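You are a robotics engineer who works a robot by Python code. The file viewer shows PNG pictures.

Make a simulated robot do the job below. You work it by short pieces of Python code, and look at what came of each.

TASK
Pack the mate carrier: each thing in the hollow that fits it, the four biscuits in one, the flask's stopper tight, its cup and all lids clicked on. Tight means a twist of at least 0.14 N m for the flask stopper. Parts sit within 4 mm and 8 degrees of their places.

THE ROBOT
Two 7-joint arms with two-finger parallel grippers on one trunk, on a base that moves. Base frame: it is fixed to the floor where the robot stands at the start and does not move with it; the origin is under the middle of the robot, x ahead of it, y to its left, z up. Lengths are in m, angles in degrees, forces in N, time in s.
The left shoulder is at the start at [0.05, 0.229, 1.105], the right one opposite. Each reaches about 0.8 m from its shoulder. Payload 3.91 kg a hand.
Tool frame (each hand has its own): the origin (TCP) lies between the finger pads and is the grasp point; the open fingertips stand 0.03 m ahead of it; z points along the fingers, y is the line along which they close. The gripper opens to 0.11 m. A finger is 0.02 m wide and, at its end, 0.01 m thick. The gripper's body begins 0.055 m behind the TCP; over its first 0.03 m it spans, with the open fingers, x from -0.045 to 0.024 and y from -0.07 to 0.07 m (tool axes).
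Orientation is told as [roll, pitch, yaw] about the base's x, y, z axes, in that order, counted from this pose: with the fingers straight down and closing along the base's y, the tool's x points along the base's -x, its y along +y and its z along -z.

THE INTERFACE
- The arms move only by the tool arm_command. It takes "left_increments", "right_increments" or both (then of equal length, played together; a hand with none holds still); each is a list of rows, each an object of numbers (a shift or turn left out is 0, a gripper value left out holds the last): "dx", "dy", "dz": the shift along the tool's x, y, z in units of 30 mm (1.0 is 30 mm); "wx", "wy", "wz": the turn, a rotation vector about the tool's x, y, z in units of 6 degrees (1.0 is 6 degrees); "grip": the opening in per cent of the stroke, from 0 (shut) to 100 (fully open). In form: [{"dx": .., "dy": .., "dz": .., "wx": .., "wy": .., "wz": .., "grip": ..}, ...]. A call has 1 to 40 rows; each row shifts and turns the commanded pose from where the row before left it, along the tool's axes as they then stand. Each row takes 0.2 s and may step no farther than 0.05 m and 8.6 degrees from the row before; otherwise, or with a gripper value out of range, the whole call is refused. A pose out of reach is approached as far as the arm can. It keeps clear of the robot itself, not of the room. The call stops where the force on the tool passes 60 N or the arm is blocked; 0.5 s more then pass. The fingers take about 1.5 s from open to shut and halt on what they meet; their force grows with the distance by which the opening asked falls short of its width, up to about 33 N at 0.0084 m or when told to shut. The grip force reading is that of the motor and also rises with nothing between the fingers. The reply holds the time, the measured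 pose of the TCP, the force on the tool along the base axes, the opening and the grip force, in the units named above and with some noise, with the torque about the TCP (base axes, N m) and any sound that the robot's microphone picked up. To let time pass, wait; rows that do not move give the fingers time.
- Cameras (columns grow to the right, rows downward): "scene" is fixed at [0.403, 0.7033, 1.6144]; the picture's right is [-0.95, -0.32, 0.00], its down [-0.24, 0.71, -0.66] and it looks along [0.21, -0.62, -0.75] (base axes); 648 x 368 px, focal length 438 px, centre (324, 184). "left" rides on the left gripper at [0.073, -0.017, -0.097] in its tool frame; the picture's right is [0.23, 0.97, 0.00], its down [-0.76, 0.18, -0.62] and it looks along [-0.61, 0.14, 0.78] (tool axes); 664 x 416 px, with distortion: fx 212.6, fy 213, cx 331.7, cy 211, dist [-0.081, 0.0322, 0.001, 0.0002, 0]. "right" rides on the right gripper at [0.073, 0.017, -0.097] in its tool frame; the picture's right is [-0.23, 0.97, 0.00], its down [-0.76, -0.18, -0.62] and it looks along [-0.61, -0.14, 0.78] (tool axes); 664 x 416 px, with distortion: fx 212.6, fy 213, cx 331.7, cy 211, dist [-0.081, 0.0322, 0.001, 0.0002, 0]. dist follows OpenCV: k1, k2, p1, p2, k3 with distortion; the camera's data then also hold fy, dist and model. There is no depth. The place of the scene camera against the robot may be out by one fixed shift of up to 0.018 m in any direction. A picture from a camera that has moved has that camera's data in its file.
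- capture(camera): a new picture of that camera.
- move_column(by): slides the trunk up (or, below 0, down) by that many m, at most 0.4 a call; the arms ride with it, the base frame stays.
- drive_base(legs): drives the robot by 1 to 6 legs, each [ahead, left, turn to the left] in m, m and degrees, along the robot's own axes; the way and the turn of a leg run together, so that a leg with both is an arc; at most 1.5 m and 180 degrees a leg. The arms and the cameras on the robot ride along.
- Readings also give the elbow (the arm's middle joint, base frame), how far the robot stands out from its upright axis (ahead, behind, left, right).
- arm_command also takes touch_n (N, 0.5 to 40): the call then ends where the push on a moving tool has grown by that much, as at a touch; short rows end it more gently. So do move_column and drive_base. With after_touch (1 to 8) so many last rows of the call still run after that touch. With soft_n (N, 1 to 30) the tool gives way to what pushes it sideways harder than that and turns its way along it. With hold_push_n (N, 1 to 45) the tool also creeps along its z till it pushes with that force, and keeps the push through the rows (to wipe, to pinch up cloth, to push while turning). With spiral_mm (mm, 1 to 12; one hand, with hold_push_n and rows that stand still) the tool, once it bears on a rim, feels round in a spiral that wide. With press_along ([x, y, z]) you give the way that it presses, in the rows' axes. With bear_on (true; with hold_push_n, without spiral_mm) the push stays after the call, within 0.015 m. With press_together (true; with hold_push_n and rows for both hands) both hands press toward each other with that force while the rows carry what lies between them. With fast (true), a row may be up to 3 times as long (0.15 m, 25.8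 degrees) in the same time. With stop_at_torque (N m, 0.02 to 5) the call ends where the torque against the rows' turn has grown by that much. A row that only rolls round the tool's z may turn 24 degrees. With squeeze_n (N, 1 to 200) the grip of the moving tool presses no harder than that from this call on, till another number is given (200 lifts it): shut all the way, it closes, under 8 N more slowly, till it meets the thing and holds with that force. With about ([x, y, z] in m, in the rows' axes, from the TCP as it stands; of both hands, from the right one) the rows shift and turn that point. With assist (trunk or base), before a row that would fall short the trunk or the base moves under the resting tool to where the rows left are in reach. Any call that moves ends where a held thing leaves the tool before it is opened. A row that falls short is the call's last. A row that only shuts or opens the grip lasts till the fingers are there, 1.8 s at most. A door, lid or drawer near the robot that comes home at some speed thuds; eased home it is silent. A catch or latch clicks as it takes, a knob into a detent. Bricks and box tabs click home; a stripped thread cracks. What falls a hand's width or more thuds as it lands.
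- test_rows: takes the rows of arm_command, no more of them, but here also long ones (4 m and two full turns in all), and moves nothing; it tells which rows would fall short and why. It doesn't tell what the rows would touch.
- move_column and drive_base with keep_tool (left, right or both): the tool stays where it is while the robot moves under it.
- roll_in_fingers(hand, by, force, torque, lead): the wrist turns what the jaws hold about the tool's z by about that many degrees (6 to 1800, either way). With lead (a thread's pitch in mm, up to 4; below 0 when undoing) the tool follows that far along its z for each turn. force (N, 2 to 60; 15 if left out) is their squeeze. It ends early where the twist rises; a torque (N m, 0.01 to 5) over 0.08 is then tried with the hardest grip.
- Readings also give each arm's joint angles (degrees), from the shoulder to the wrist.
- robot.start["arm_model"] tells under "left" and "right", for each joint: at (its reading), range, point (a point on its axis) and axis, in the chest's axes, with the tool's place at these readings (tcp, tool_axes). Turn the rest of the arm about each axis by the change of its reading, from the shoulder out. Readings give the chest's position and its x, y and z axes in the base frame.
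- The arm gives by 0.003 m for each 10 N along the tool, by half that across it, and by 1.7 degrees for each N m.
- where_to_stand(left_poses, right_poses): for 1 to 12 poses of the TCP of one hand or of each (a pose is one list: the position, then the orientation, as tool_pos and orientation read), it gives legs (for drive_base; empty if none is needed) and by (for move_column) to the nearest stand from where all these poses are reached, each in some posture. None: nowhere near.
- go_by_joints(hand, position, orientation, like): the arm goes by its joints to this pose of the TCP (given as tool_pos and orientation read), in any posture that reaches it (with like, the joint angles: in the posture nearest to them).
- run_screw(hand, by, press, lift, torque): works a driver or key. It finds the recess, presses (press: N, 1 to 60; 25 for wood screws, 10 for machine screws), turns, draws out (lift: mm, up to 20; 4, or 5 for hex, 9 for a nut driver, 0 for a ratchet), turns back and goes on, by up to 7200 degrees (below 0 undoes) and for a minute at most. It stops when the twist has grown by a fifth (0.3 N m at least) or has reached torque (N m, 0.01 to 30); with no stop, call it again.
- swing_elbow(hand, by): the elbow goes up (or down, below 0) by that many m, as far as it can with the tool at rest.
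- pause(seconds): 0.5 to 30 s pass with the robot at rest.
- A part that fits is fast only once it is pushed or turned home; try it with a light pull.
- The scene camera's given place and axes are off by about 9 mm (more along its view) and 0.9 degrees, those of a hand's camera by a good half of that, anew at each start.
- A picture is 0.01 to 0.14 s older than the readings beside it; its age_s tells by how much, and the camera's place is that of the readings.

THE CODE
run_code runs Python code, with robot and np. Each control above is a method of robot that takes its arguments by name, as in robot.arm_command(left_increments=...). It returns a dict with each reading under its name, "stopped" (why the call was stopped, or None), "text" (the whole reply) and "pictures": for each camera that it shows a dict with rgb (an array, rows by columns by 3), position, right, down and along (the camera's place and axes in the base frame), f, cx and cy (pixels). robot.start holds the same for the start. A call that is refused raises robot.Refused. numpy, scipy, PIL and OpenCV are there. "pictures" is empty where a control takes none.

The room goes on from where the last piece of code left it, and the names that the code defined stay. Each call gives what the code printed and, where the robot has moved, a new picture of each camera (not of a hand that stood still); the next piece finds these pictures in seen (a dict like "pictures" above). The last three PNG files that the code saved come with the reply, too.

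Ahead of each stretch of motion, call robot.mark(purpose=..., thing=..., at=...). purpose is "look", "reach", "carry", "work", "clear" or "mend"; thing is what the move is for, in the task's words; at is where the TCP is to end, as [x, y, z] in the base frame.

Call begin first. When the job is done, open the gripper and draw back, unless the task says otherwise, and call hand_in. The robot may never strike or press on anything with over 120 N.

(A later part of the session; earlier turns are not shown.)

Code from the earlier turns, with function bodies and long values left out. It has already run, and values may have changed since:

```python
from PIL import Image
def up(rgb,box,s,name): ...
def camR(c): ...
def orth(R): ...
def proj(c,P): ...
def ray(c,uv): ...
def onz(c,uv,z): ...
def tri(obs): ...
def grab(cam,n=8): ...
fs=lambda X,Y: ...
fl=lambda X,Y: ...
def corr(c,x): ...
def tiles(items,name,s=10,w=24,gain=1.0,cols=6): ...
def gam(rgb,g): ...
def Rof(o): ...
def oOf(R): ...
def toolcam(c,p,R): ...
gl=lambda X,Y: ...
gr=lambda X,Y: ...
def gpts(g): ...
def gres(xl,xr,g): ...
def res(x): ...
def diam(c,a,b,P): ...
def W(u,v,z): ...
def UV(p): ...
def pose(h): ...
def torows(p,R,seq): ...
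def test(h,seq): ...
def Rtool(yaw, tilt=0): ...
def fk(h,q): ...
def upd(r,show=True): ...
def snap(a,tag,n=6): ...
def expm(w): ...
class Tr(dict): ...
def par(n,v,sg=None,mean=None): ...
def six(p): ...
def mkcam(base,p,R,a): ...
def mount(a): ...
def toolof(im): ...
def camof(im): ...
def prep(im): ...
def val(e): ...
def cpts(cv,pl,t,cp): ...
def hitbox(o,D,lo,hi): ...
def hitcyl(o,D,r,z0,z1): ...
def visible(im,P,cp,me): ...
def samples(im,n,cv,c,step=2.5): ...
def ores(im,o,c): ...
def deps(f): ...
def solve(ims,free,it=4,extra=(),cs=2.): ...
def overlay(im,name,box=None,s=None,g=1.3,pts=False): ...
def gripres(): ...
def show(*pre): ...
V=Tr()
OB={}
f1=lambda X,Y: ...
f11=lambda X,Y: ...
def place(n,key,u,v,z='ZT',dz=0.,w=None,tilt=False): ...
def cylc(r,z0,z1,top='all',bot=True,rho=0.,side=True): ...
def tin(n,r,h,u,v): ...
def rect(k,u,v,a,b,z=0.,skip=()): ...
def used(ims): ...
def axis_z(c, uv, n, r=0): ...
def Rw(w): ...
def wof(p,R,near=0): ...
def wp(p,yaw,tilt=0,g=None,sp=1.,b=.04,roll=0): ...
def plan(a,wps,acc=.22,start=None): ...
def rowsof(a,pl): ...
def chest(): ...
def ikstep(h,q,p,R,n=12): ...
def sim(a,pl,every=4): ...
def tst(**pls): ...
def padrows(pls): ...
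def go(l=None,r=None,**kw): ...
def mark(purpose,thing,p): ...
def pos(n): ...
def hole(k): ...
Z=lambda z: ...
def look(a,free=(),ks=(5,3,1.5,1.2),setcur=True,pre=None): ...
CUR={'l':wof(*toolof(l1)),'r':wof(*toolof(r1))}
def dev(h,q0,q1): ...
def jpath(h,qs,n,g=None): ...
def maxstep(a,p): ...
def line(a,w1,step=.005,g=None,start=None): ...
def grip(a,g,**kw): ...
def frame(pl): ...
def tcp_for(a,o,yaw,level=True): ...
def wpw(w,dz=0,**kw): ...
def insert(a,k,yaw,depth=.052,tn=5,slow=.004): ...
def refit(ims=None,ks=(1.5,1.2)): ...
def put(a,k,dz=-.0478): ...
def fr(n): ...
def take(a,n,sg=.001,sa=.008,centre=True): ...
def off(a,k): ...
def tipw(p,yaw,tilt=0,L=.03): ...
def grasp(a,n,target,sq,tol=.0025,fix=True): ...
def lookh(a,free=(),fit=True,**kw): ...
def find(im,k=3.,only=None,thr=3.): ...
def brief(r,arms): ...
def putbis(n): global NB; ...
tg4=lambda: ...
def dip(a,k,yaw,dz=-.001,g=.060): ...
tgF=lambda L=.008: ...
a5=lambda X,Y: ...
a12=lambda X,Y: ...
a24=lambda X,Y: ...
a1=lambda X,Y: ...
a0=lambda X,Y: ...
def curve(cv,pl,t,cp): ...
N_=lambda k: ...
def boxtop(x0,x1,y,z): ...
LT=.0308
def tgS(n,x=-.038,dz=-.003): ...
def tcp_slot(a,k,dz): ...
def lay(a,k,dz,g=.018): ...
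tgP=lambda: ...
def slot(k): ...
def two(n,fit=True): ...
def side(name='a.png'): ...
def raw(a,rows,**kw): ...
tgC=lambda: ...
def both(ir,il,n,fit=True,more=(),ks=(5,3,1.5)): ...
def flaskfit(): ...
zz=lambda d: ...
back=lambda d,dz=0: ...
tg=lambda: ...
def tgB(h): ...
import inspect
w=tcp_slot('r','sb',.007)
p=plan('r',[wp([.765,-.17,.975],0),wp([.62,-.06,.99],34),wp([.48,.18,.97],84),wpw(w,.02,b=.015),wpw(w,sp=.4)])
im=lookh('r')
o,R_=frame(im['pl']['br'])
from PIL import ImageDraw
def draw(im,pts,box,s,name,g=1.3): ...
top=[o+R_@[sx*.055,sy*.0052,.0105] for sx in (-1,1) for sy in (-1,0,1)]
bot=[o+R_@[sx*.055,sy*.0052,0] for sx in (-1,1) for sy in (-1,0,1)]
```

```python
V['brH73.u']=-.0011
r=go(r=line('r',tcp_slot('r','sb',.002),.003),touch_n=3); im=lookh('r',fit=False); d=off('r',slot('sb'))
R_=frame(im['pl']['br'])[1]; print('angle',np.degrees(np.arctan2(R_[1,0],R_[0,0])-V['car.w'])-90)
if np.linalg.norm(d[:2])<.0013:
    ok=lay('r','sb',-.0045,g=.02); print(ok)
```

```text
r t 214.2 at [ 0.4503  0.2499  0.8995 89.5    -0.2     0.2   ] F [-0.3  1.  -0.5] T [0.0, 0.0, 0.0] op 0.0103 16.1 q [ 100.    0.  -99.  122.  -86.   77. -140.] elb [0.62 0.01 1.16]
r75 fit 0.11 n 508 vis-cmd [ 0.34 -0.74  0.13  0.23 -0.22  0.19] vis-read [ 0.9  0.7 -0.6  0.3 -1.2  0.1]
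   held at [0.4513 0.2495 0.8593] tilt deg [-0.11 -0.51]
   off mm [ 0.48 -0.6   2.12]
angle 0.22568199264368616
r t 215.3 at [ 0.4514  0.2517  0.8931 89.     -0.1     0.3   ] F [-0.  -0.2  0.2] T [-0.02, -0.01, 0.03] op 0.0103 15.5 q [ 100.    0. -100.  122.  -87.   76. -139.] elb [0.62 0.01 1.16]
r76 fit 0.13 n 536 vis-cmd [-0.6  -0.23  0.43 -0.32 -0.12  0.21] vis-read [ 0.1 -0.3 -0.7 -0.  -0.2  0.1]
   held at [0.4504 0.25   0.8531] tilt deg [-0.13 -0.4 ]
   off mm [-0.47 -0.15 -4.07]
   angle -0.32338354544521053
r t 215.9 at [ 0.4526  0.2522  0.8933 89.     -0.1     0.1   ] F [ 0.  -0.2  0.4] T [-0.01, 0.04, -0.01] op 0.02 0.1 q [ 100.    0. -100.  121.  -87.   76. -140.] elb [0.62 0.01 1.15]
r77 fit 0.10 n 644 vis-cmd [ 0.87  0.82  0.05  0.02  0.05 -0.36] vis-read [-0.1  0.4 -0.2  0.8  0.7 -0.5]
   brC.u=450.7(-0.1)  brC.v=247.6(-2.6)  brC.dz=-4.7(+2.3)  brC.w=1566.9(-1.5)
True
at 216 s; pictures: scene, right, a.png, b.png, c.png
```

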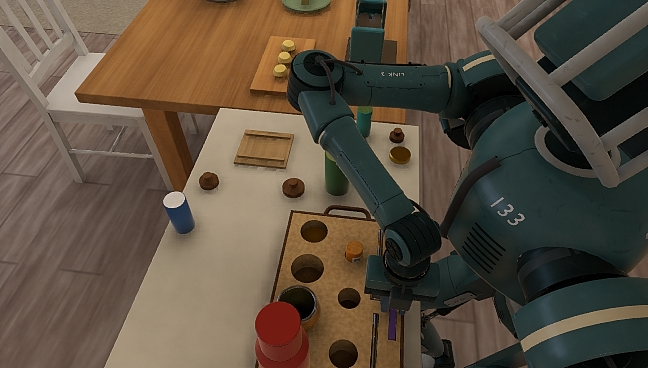

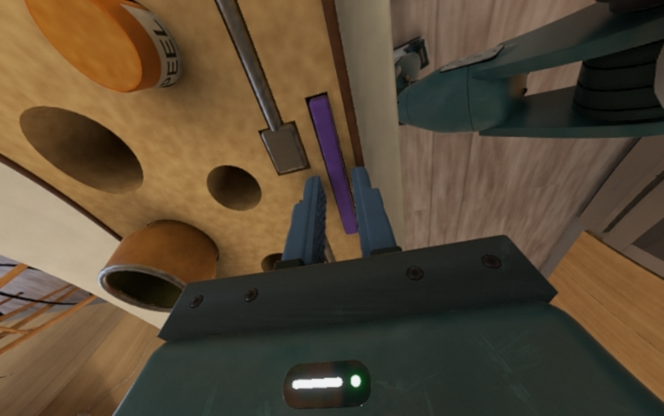

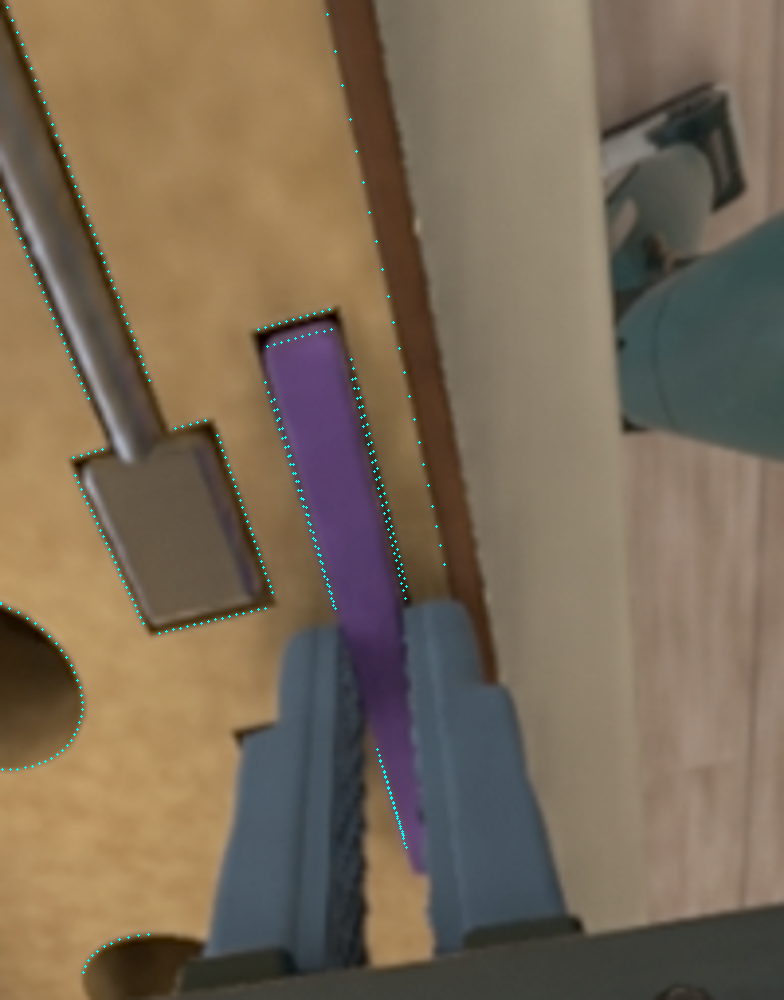

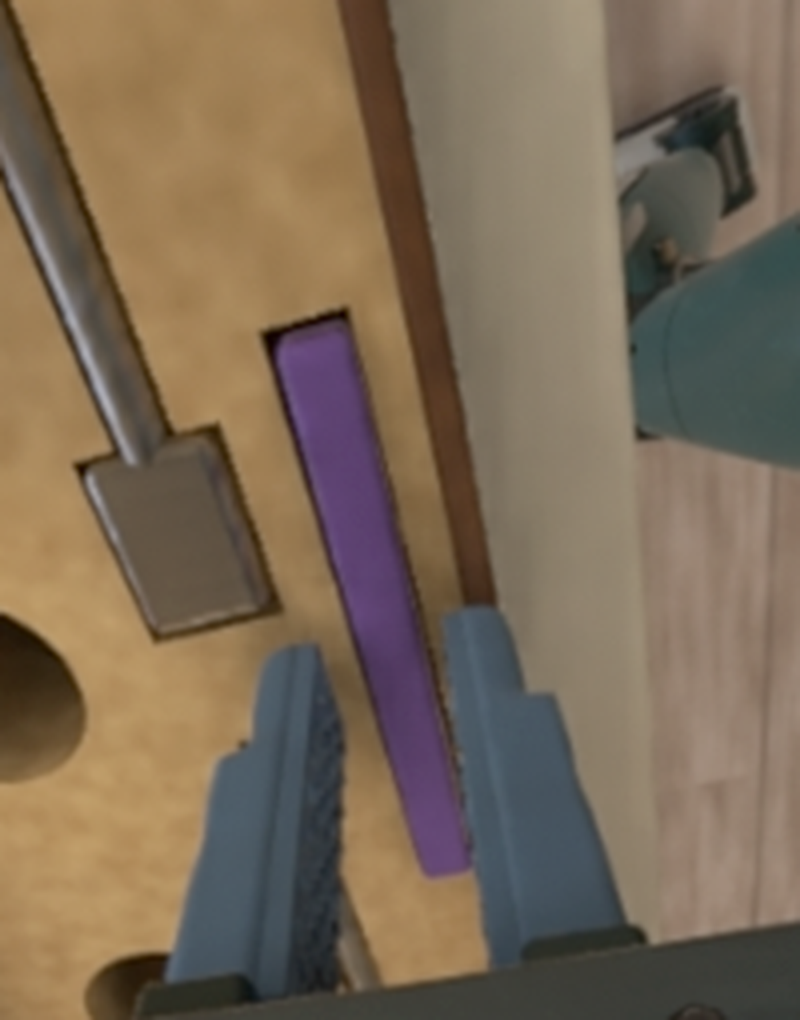

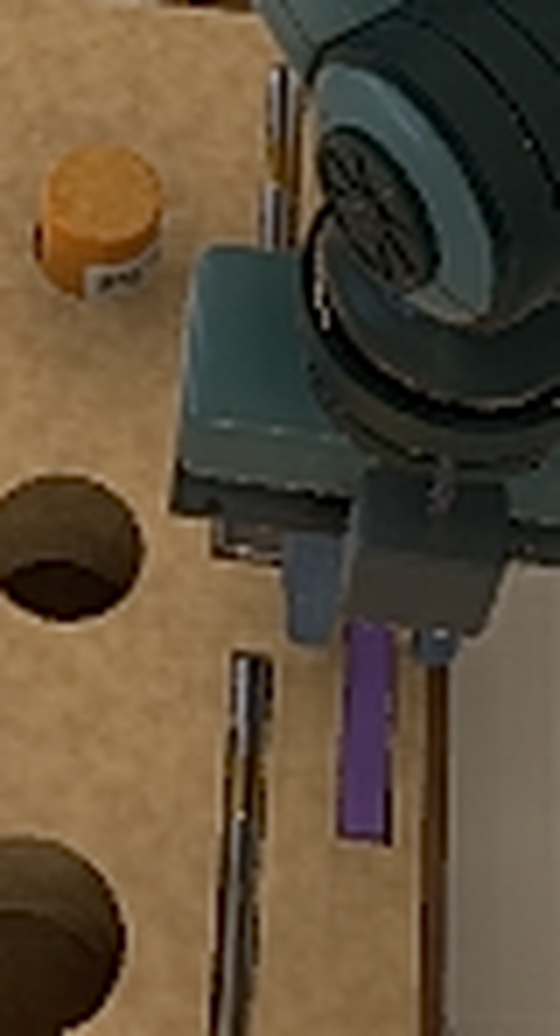

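```python
OB['br']['curves']=[]
def tgT(n,yaw,tilt,depth=.022): return tipw(pos(n)+Z(V[n+'.h']-depth/2),yaw,tilt,LT-depth/2)
print(pos('blue'),hole('h7'),hole('h4'))
w=tgT('blue',5,-12); print(w)
c0=CUR['r']
p=plan('r',[wp(c0[:3]+[.005,-.005,.075],85,b=.03),wp([.65,.16,.985],50,-5,g=.072),wpw(w,.07,b=.03),wpw(w,.036,sp=.4)])
print(len(p)); sim('r',p); tst(r=p)
```

```text
[0.9029 0.0901 0.8   ] [0.5301 0.3403 0.8572] [0.6145 0.3872 0.8572]
[  0.8988   0.0897   0.8989   5.     -12.       0.    ]
19
r 3 [ 0.467  0.242  0.964 83.319 -0.28  -0.001] q [ 106.    6.  -91.  121.  -76.   82. -139.] elbow [ 0.62 -0.02  1.19] err 0.000
r 7 [ 0.616  0.175  0.982 56.083 -4.131  0.   ] q [ 106.   28.  -94.  114.  -78.   84. -141.] elbow [ 0.61 -0.14  1.18] err 0.000
r 11 [ 0.775  0.125  0.977 27.361 -8.522  0.   ] q [ 104.   32.  -98.   89.  -84.   82. -141.] elbow [ 0.61 -0.15  1.17] err 0.000
r 15 [  0.889   0.092   0.964   6.679 -11.739   0.   ] q [ 100.   23. -100.   59.  -86.   80. -141.] elbow [ 0.62 -0.11  1.15] err 0.000
r 18 [  0.899   0.09    0.935   5.    -12.      0.   ] q [  97.   22. -101.   57.  -87.   77. -141.] elbow [ 0.63 -0.1   1.14] err 0.000
test: [19] every row is in reach
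at 216 s; pictures: scene
```

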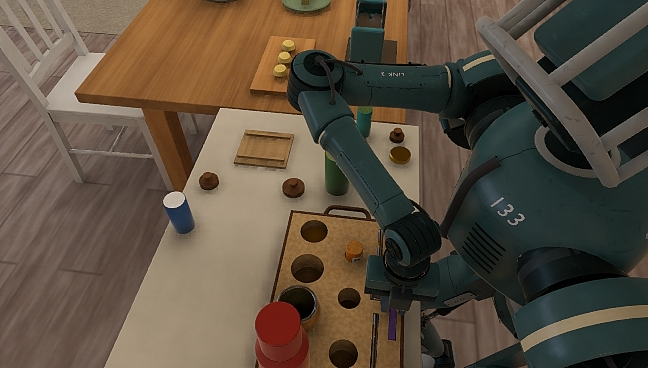

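```python
mark('reach','sugar tin',w)
r=go(r=p); im=look('r',free=fr('blue')+fr('lidT')); overlay(im,'a.png'); print((tgT('blue',5,-12)-CUR['r']).round(4))
```

```text
r t 220.1 at [  0.8962   0.0916   0.9374   5.     -12.2     -0.    ] F [-0.1 -0.1  0.4] T [0.0, 0.03, 0.0] op 0.0721 0.0 q [  96.   23. -100.   58.  -89.   78. -140.] elb [ 0.63 -0.11  1.14]
r78 fit 0.22 n 229 vis-cmd [-2.03  1.52  1.96  0.05 -0.27  0.01] vis-read [-0.   0.   0.3  0.5 -2.3 -0. ]
   blue.u=901.5(-0.5)  blue.v=89.7(-0.3)  lidT.u=885.1(+2.4)  lidT.v=-37.4(-6.3)
[ 0.0007 -0.0019 -0.038  -0.0499  0.2666 -0.0118]
at 220 s; pictures: scene, right, a.png
```

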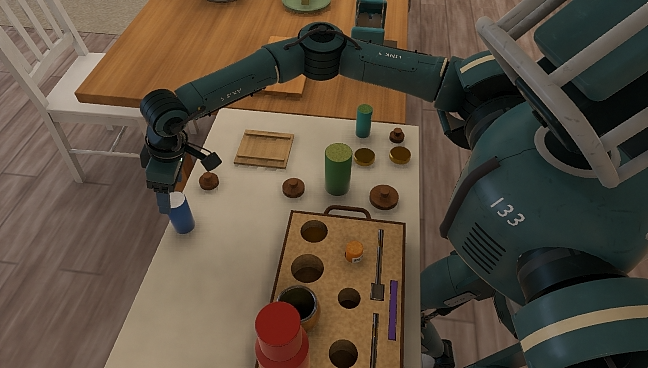

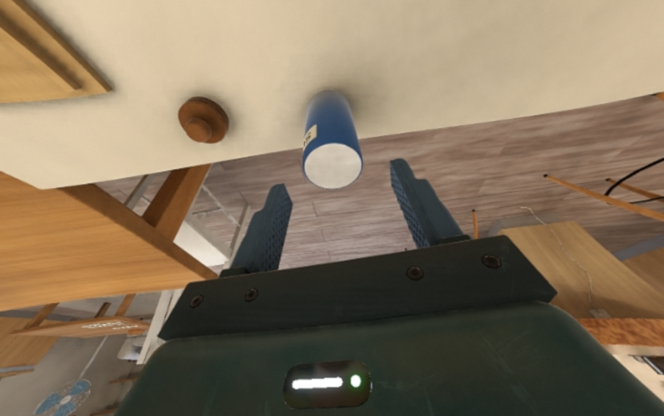

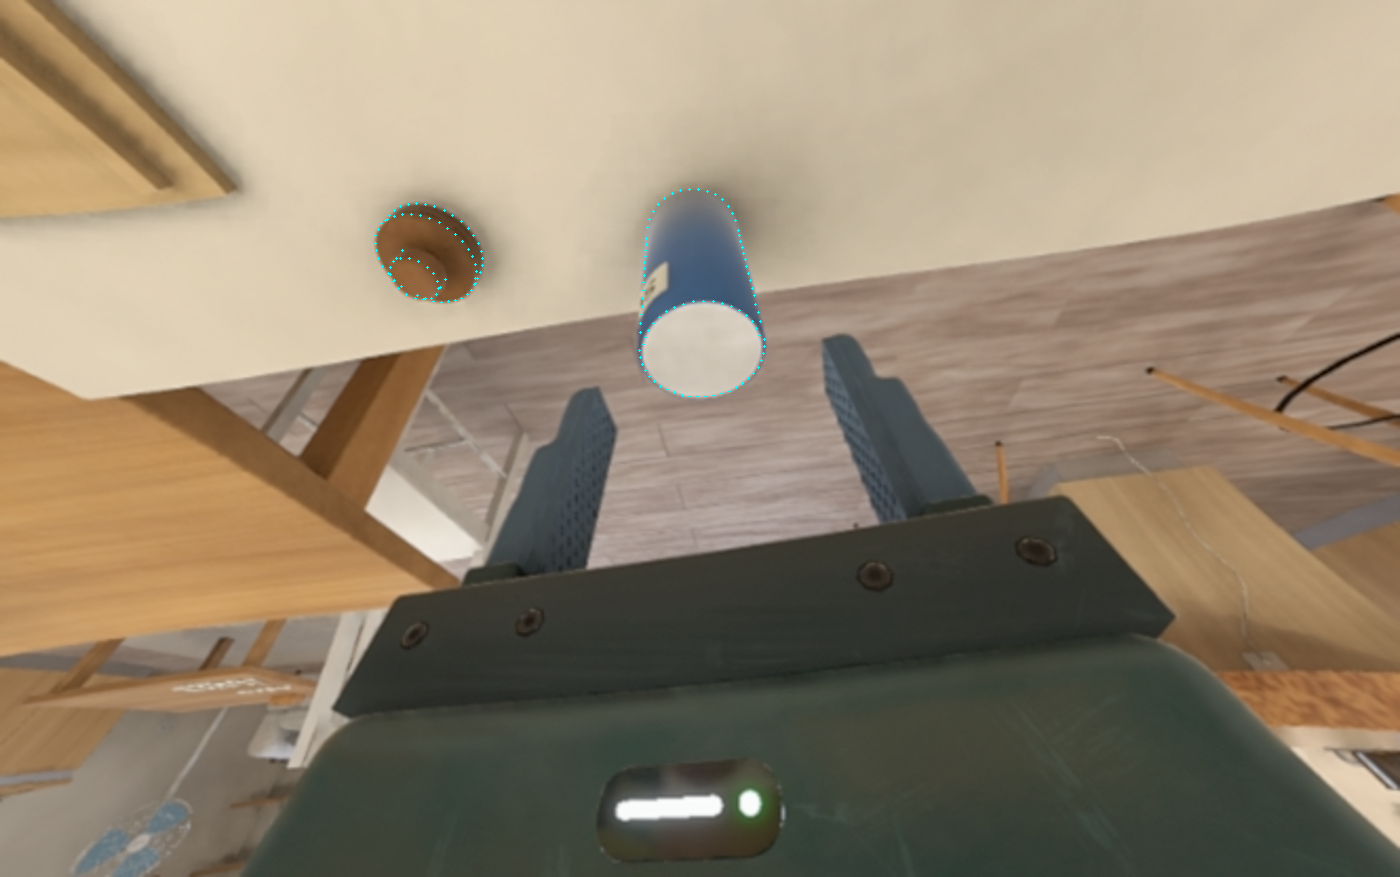

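```python
ok=grasp('r','blue',lambda:tgT('blue',5,-12),20); print(ok)
if ok:
    w=tcp_for('r',hole('h7')+Z(.008),30); print(w); c0=CUR['r']
    p=plan('r',[wpw(c0,.10,b=.04),wp([.62,.16,1.015],20,w[4]),wp([.52,.28,1.005],28,w[4],b=.04),wpw(w,.02,b=.015,sp=.6),wpw(w,sp=.4)])
    print(len(p)); sim('r',p); tst(r=p)
    print({k:round(v,4) for k,v in V.items() if k.startswith('gourd')})
```

```text
r t 222.6 at [  0.8987   0.0893   0.8975   4.9    -11.7      0.1   ] F [-0.3  0.5  0.1] T [-0.01, -0.01, -0.01] op 0.0721 0.0 q [  94.   22. -103.   57.  -88.   74. -140.] elb [ 0.63 -0.1   1.12]
r79 fit 0.21 n 258 vis-cmd [ 0.39 -0.61 -1.35  0.01  0.08  0.02] vis-read [-0.1 -0.2  0.1  1.1 -2.7 -0. ]
   blue.u=901.9(-0.1)  blue.v=89.5(-0.5)
   to go mm [-0.   0.4  1.3]
r t 224.2 at [  0.899    0.0888   0.898    5.1    -11.7      0.    ] F [ 0.   0.4 -0.2] T [-0.06, 0.0, 0.0] op 0.0453 18.7 q [  94.   22. -103.   57.  -88.   74. -140.] elb [ 0.63 -0.11  1.12]
r80 fit 0.26 n 237 vis-cmd [ 0.86 -1.01 -0.86  0.14  0.17  0.1 ] vis-read [ 0.4 -0.7 -1.2 -1.9  0.4  0.3]
   blueH80.u=3.3(-0.8)  blueH80.v=0.7(+0.4)  blueH80.z=-97.8(-0.3)  blueH80.a=3.3(+3.3)  blueH80.b=2.2(+2.2)
   held at [0.9017 0.0883 0.7989] tilt deg [ 0.29 -0.08]
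True
[  0.5271   0.3385   0.963   30.     -12.0359   0.2275]
20
r 3 [  0.896   0.088   0.975   5.287 -11.753   0.119] q [ 101.   22. -101.   56.  -85.   81. -142.] elbow [ 0.62 -0.11  1.15] err 0.000
r 7 [  0.744   0.128   1.007  13.392 -11.909   0.053] q [ 109.   33.  -99.   98.  -84.   84. -119.] elbow [ 0.6  -0.16  1.19] err 0.000
r 11 [  0.592   0.193   1.012  22.219 -12.036   0.   ] q [114.  24. -94. 119. -80.  83. -98.] elbow [ 0.6  -0.12  1.22] err 0.000
r 15 [  0.523   0.301   0.997  28.699 -12.036   0.084] q [113.   1. -92. 109. -81.  81. -91.] elbow [0.6  0.01 1.22] err 0.000
r 19 [  0.527   0.338   0.963  30.    -12.036   0.228] q [110.  -6. -96. 102. -84.  78. -93.] elbow [0.6  0.04 1.2 ] err 0.000
test: [20] every row is in reach
{'gourd.r': np.float64(0.0319), 'gourd.h1': 0.05, 'gourd.r2': np.float64(0.0346), 'gourd.h2': np.float64(0.0961), 'gourd.r3': np.float64(0.0293), 'gourd.u': np.float64(0.7732), 'gourd.v': np.float64(0.2954), 'gourd.h3': np.float64(0.0976), 'gourdH18.u': np.float64(-0.0007), 'gourdH18.v': np.float64(-0.0007), 'gourdH18.z': np.float64(-0.0871), 'gourdH18.a': np.float64(-0.0079), 'gourdH18.b': np.float64(0.0093), 'gourdC.dz': -0.048, 'gourdC.u': np.float64(0.6147), 'gourdC.v': np.float64(0.2849)}
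at 224 s; pictures: scene, right, a.png
```

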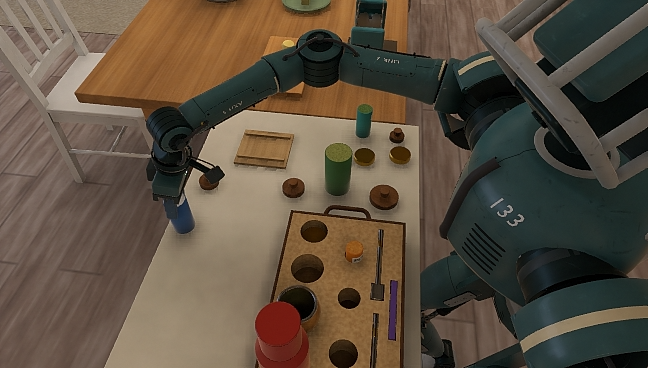

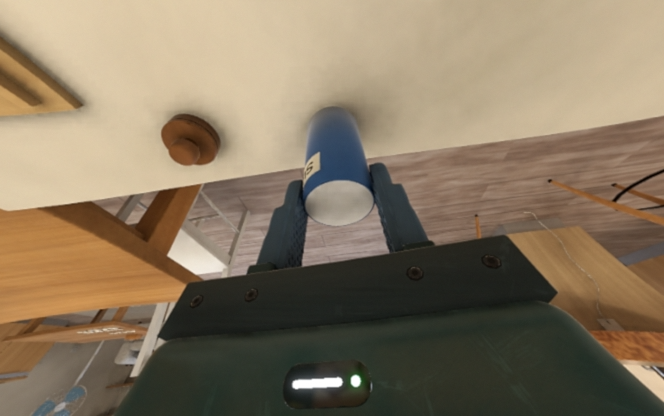

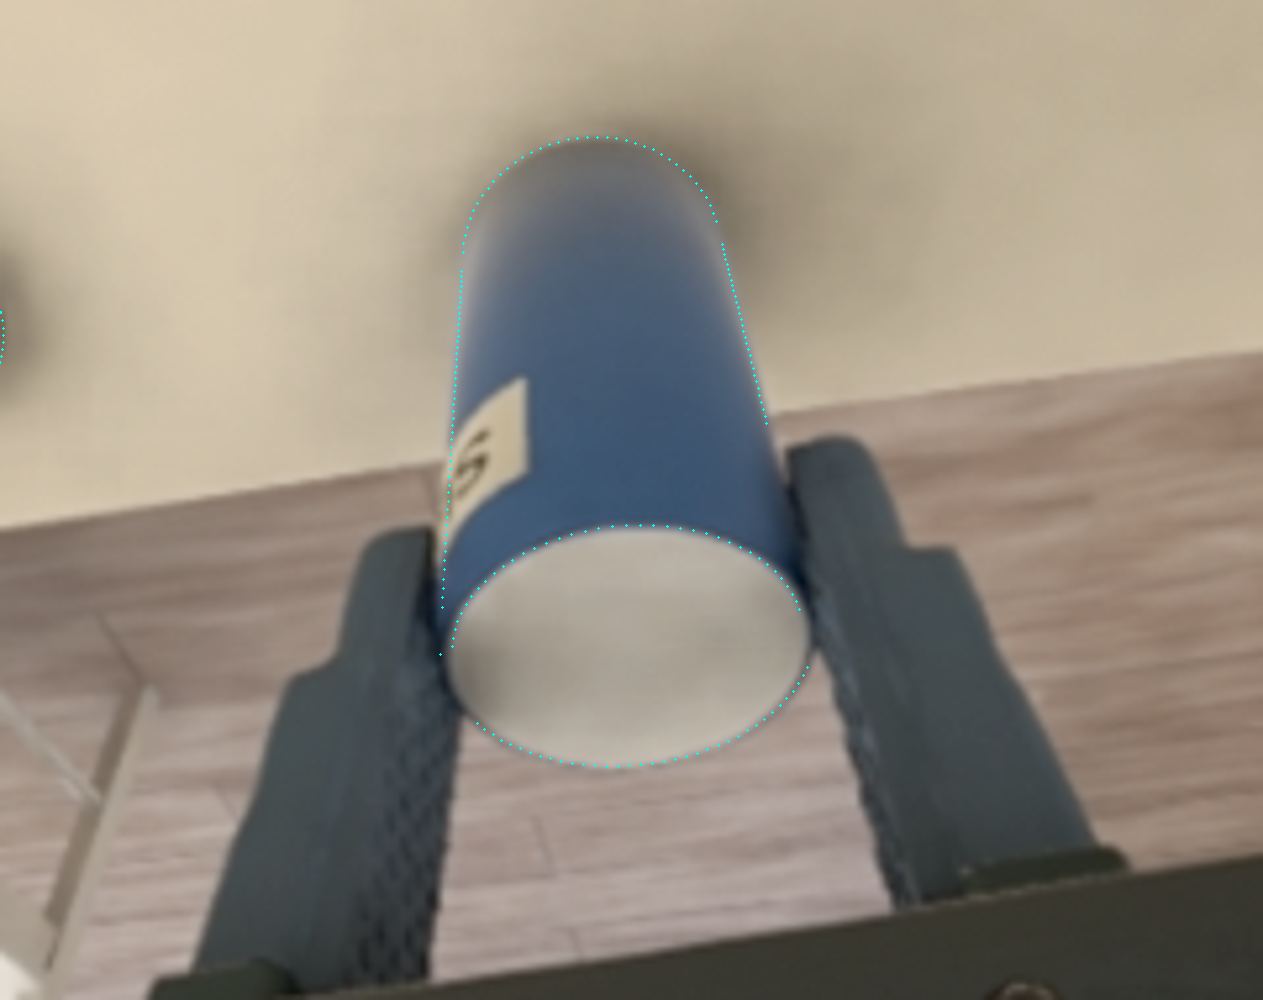

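```python
p=plan('r',[wpw(c0,.10,b=.04),wp([.60,.155,1.025],20,w[4]),wp([.508,.28,1.012],28,w[4],b=.04),wpw(w,.02,b=.015,sp=.5),wpw(w,sp=.35)])
tst(r=p); mark('carry','sugar tin',tcp_for('r',hole('h7')+Z(-.048),30))
r=go(r=p); im=lookh('r'); d=off('r','h7'); overlay(im,'a.png',(180,40,500,280))
s=grab('left',3); up(gam(s['rgb'],1.2),(132,0,532,300),3,'b.png')
```

```text
test: [21] every row is in reach
r t 228.8 at [  0.5256   0.3383   0.9644  29.8    -11.9      0.5   ] F [-1.2 -0.7 -1.6] T [0.01, 0.02, 0.02] op 0.0454 19.1 q [109.  -6. -96. 102. -85.  79. -92.] elb [0.6  0.05 1.2 ]
r81 fit 0.14 n 1003 vis-cmd [-0.31  0.31  0.79 -0.13  0.08  0.24] vis-read [ 1.3  0.  -0.7  1.4  0.7  0.6]
   blueH80.u=2.8(-1.3)  blueH80.v=0.4(+0.0)  blueH80.z=-97.2(+0.3)  blueH80.a=1.3(+1.3)  blueH80.b=3.6(+3.6)
   held at [0.5296 0.3397 0.8666] tilt deg [-0.02  0.38]
   off mm [-0.55 -0.67  9.38]
at 229 s; pictures: scene, right, a.png, b.png
```

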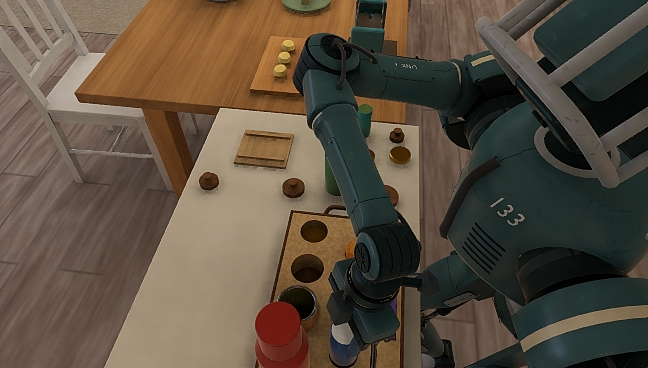

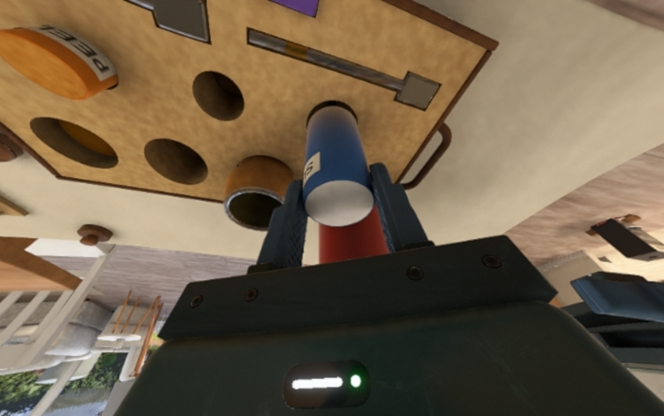

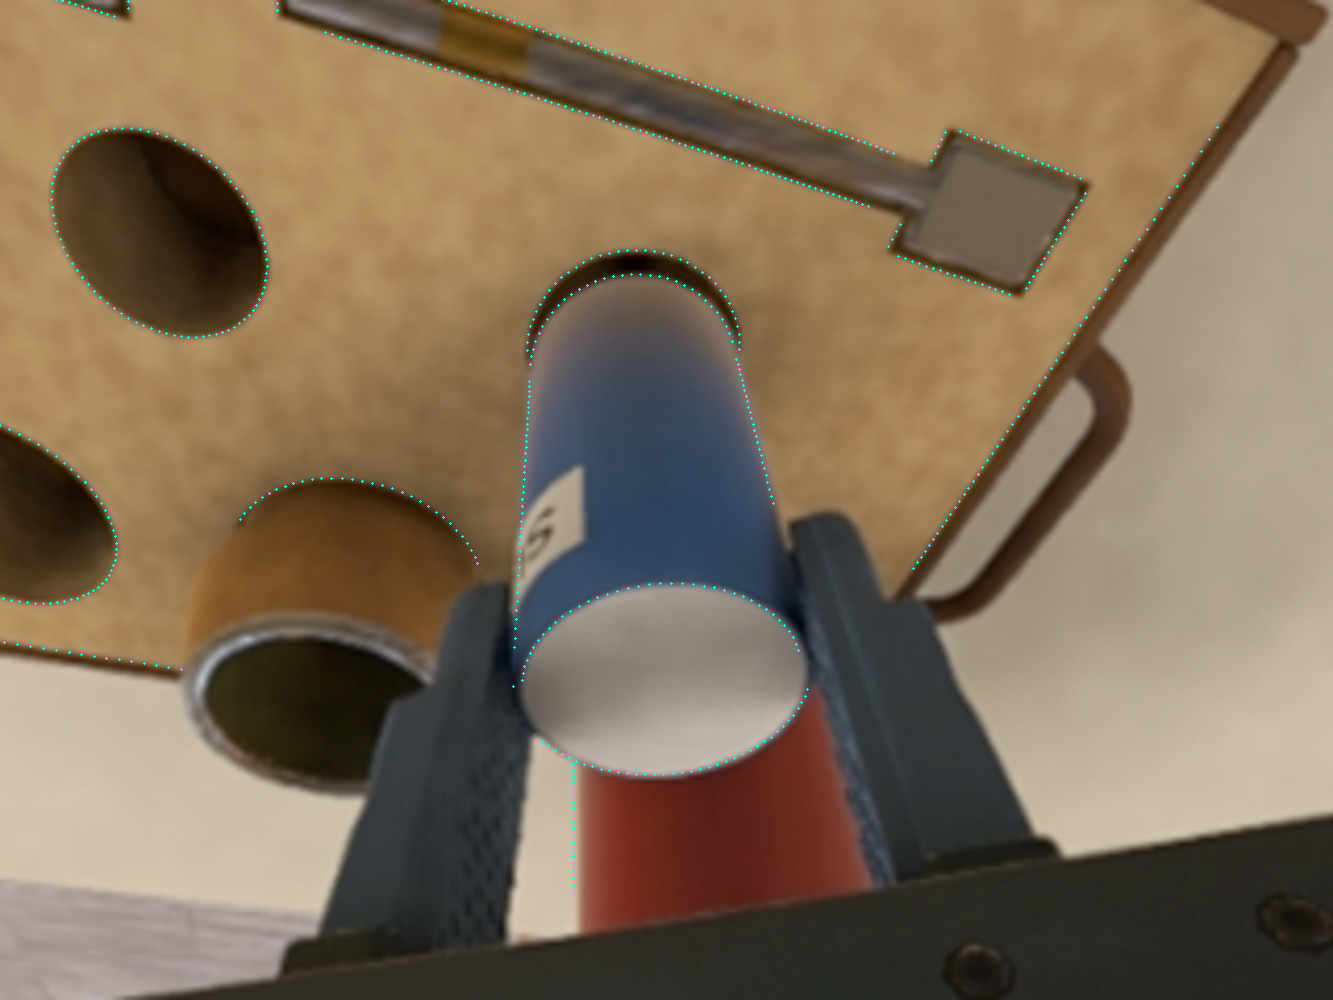

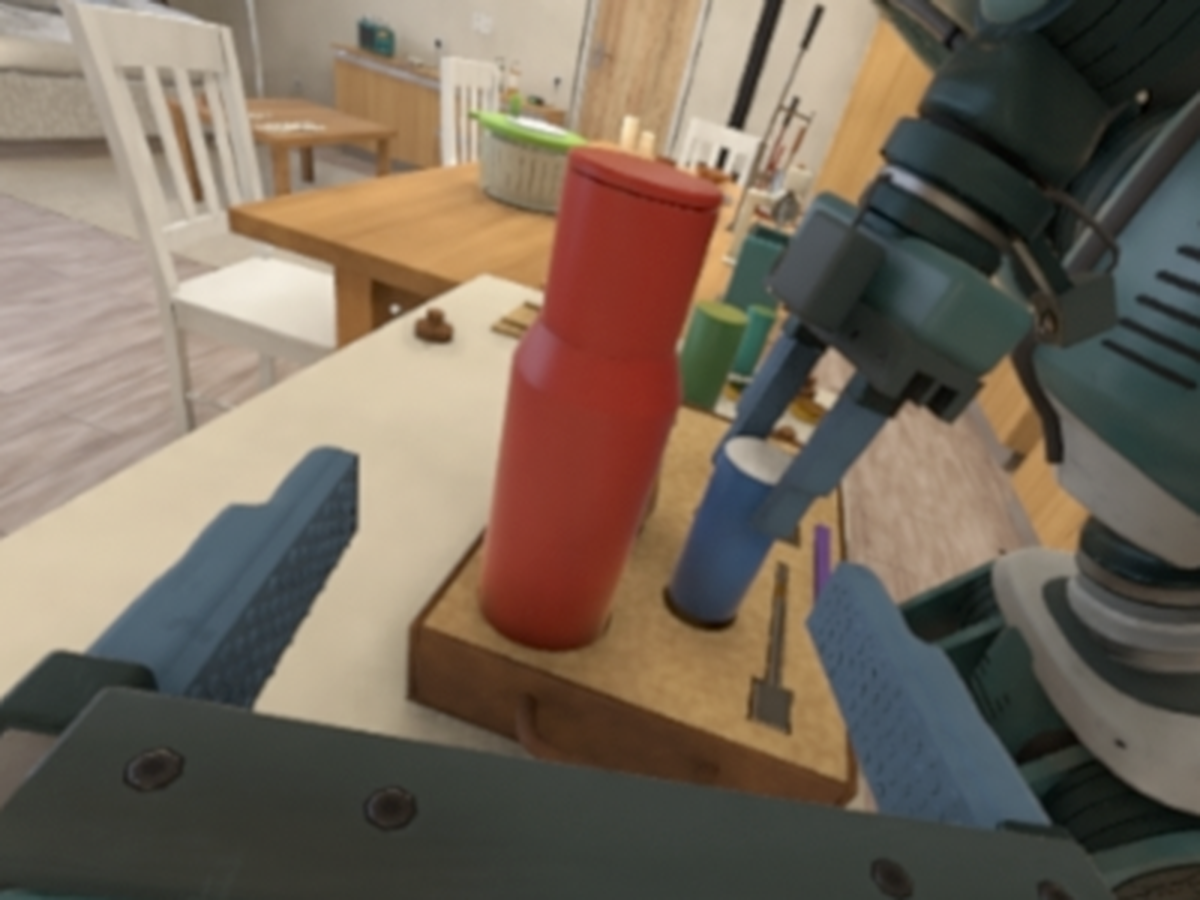

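```python
r=insert('r','h7',30); im=lookh('r',fit=False); d=off('r','h7'); overlay(im,'a.png',(180,40,500,280))
if d[2]<-.045:
    mark('clear','sugar tin',CUR['r']); grip('r',.060); fk_=put('r','h7'); im=look('r',free=fk_); overlay(im,'b.png',(180,40,500,280))
```

```text
r t 232.8 at [  0.5269   0.3379   0.9071  30.3    -12.4     -0.    ] F [ 0.4 -0.1  0.2] T [-0.08, 0.0, 0.0] op 0.0454 18.4 q [ 105.   -8. -103.  103.  -91.   72.  -90.] elb [0.6  0.05 1.18]
  stopped: stopped in row 17 (right hand): the force on the tool changed by as much as was asked; the commanded pose now lies on the row's line, as far along as the tool got {}
depth by reading 0.04732599340388588
r82 fit 0.14 n 823 vis-cmd [ 0.16  1.56 -0.87 -0.09  0.06 -0.05] vis-read [ 0.1  1.3 -0.4 -0.4  1.4 -1.2]
   held at [0.53   0.3414 0.809 ] tilt deg [-0.11 -0.25]
   off mm [ -0.13   1.1  -48.18]
r t 233.4 at [  0.527    0.338    0.9071  30.3    -12.4     -0.    ] F [-0.4 -0.3  0.3] T [0.01, 0.03, -0.03] op 0.06 0.1 q [ 105.   -8. -103.  103.  -91.   72.  -90.] elb [0.6  0.05 1.18]
r83 fit 0.14 n 928 vis-cmd [ 0.06 -0.06  0.02 -0.01 -0.04 -0.01] vis-read [ 0.1  1.2 -0.3  0.1  0.8 -1.2]
   blueC.u=529.2(-0.9)  blueC.v=341.1(+0.7)  blueC.dz=-47.5(+0.3)
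at 233 s; pictures: scene, right, a.png, b.png
```

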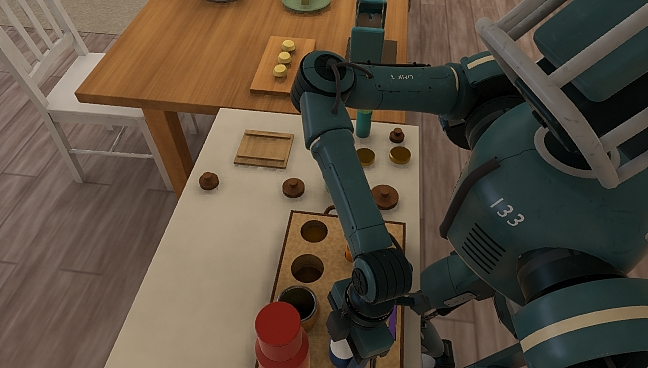

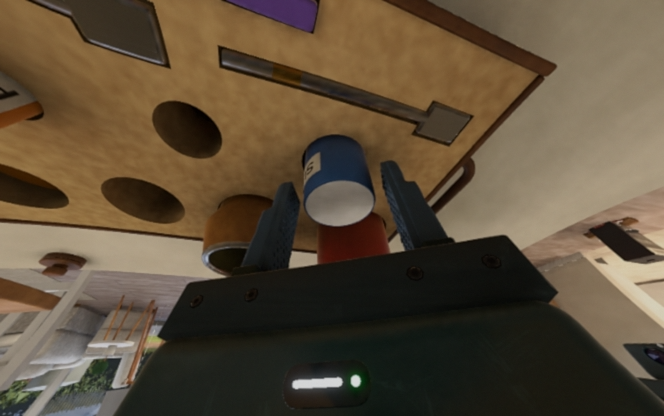

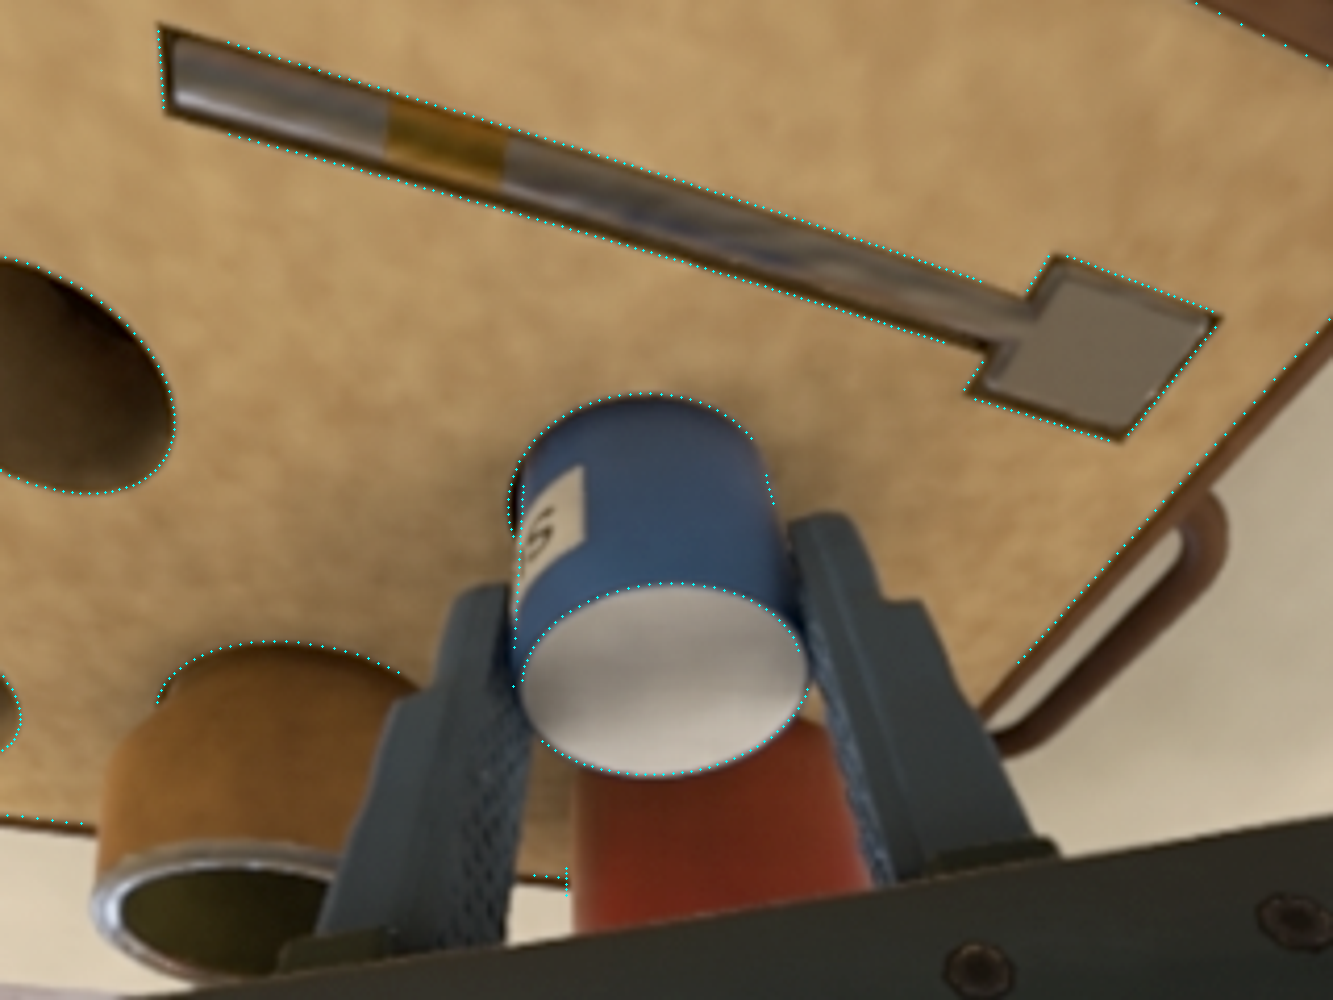

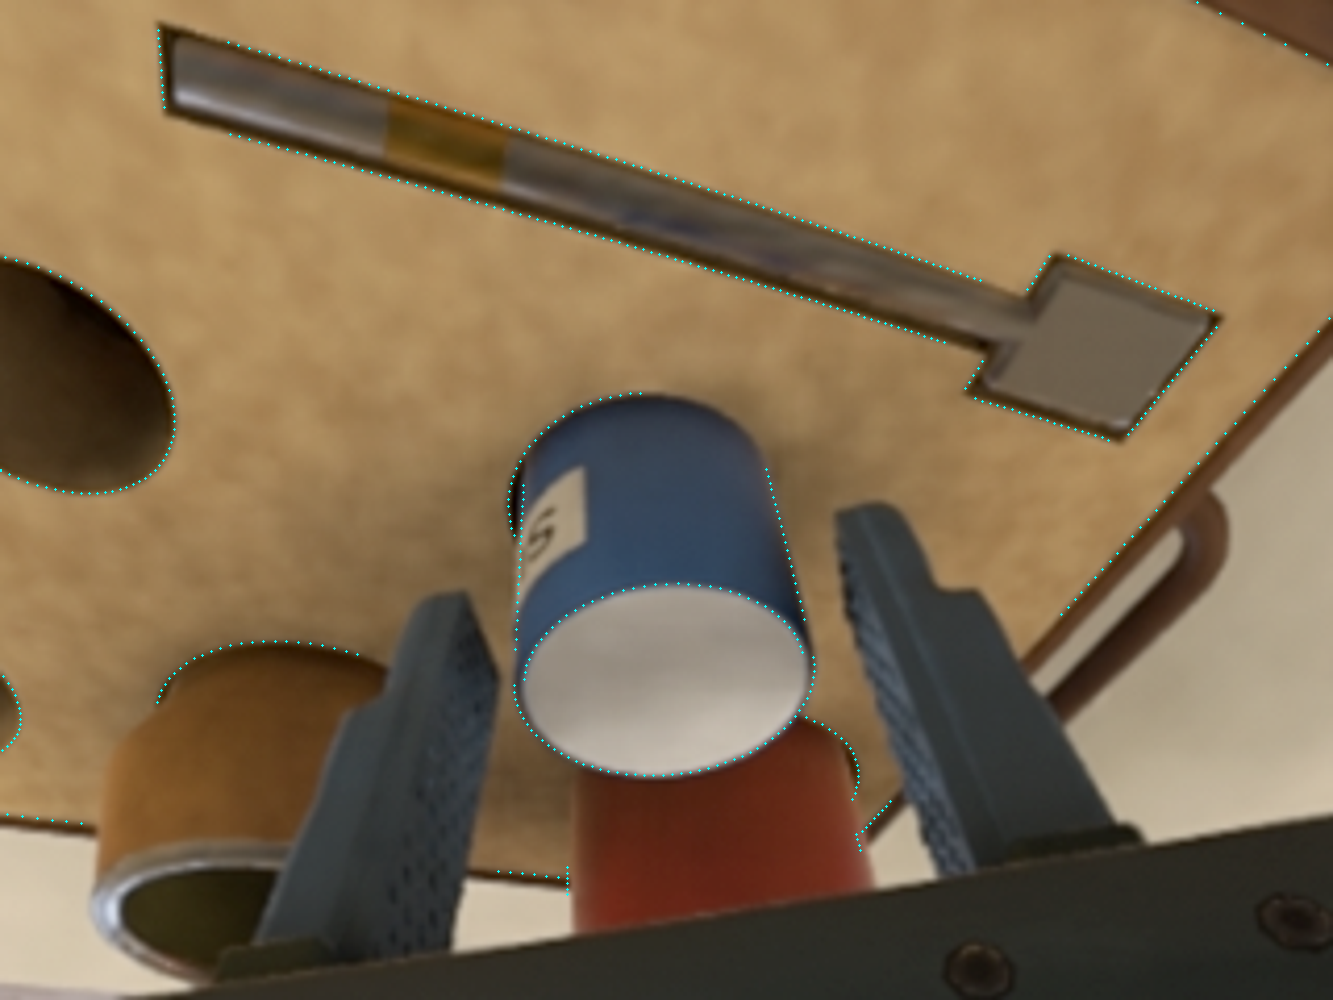

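```python
w=tgT('green',30,0); c0=CUR['r']
p=plan('r',[wp(c0[:3]+[-.005,-.004,.07],30,-12,b=.03),wp([.53,.22,.99],30,-8,g=.086),wpw(w,.07,b=.03),wpw(w,.036,sp=.4)])
print(len(p)); sim('r',p); tst(r=p)
```

```text
17
r 3 [  0.523   0.317   0.977  30.004 -11.369  -0.001] q [111.  -2. -95. 106. -83.  79. -92.] elbow [0.6  0.02 1.21] err 0.000
r 7 [ 0.543  0.15   0.991 30.    -6.055  0.   ] q [ 112.   30.  -94.  130.  -77.   83. -101.] elbow [ 0.6  -0.15  1.21] err 0.000
r 11 [ 0.573 -0.008  0.993 30.    -1.66   0.   ] q [ 112.   65.  -95.  137.  -74.   92. -129.] elbow [ 0.5  -0.3   1.16] err 0.000
r 15 [ 0.585 -0.067  0.964 30.    -0.     0.   ] q [ 109.   77.  -99.  136.  -80.   94. -142.] elbow [ 0.45 -0.34  1.13] err 0.000
r 16 [ 0.585 -0.067  0.959 30.     0.     0.   ] q [ 109.   78.  -99.  136.  -81.   93. -142.] elbow [ 0.45 -0.34  1.13] err 0.000
test: [17] every row is in reach
at 233 s; pictures: scene
```

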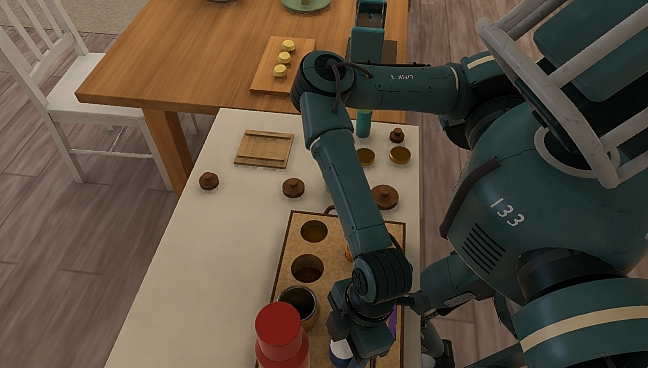

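```python
mark('reach','yerba tin',w)
r=go(r=p); im=look('r',free=fr('green')+fr('lidM')+fr('lidL')+fr('bis1')+fr('bis2')); overlay(im,'b.png'); d=tgT('green',30,0)-CUR['r']; print(d.round(4))
if not r['stopped'] and np.linalg.norm(d[:2])<.006:
    ok=grasp('r','green',lambda:tgT('green',30,0),22); print(ok)
```

```text
r t 237.2 at [ 0.5843 -0.0683  0.9601 30.1     0.1    -0.1   ] F [ 0.6 -0.2  0.7] T [0.0, -0.01, 0.03] op 0.0864 0.1 q [ 106.   78.  -95.  136.  -80.   94. -142.] elb [ 0.46 -0.34  1.12]
r84 fit 0.17 n 841 vis-cmd [-0.25 -0.91  0.56 -0.03 -0.09 -0.1 ] vis-read [ 0.2 -0.3 -0.2  1.2 -2.7 -1.5]
   green.u=584.0(-0.5)  green.v=-67.8(+2.6)  lidM.u=684.4(+1.3)  lidM.v=-45.0(-1.5)  lidL.u=473.8(-0.5)  lidL.v=-45.3(-0.3)  bis1.u=439.4(+0.0)  bis1.v=-183.5(+0.0)  bis2.u=526.6(-0.7)  bis2.v=-166.8(-1.2)
[-0.0005  0.0004 -0.0366  0.0289  0.0894  0.0979]
r t 239.6 at [ 0.5832 -0.0671  0.9228 30.1     0.2    -0.1   ] F [-0.1  0.   0.3] T [0.0, -0.02, 0.01] op 0.0864 0.1 q [ 103.   78. -102.  137.  -87.   89. -142.] elb [ 0.45 -0.34  1.12]
r85 fit 0.27 n 708 vis-cmd [ 0.2   0.56 -0.6  -0.09 -0.08 -0.12] vis-read [ 0.5 -0.8  0.3  2.7 -3.1 -2.8]
   green.u=583.9(-0.6)  green.v=-67.9(+2.6)
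   to go mm [-0.3 -0.6  0.6]
r t 241.2 at [ 0.5832 -0.0671  0.9228 30.1     0.2    -0.1   ] F [-0.1 -0.2 -0.1] T [0.0, 0.01, 0.0] op 0.0589 19.1 q [ 103.   78. -102.  137.  -87.   89. -142.] elb [ 0.45 -0.34  1.12]
r86 fit 0.21 n 737 vis-cmd [ 0.13 -0.09 -0.09  0.01  0.07 -0.07] vis-read [ 0.7 -0.8  0.3  3.  -1.6 -2.8]
   greenH86.u=-1.2(-0.6)  greenH86.v=0.0(+0.1)  greenH86.z=-122.9(-0.3)  greenH86.a=0.0(+0.0)  greenH86.b=7.8(+7.8)
   held at [ 0.5829 -0.0673  0.7996] tilt deg [ 0.54 -0.02]
True
at 241 s; pictures: scene, right, b.png, a.png
```

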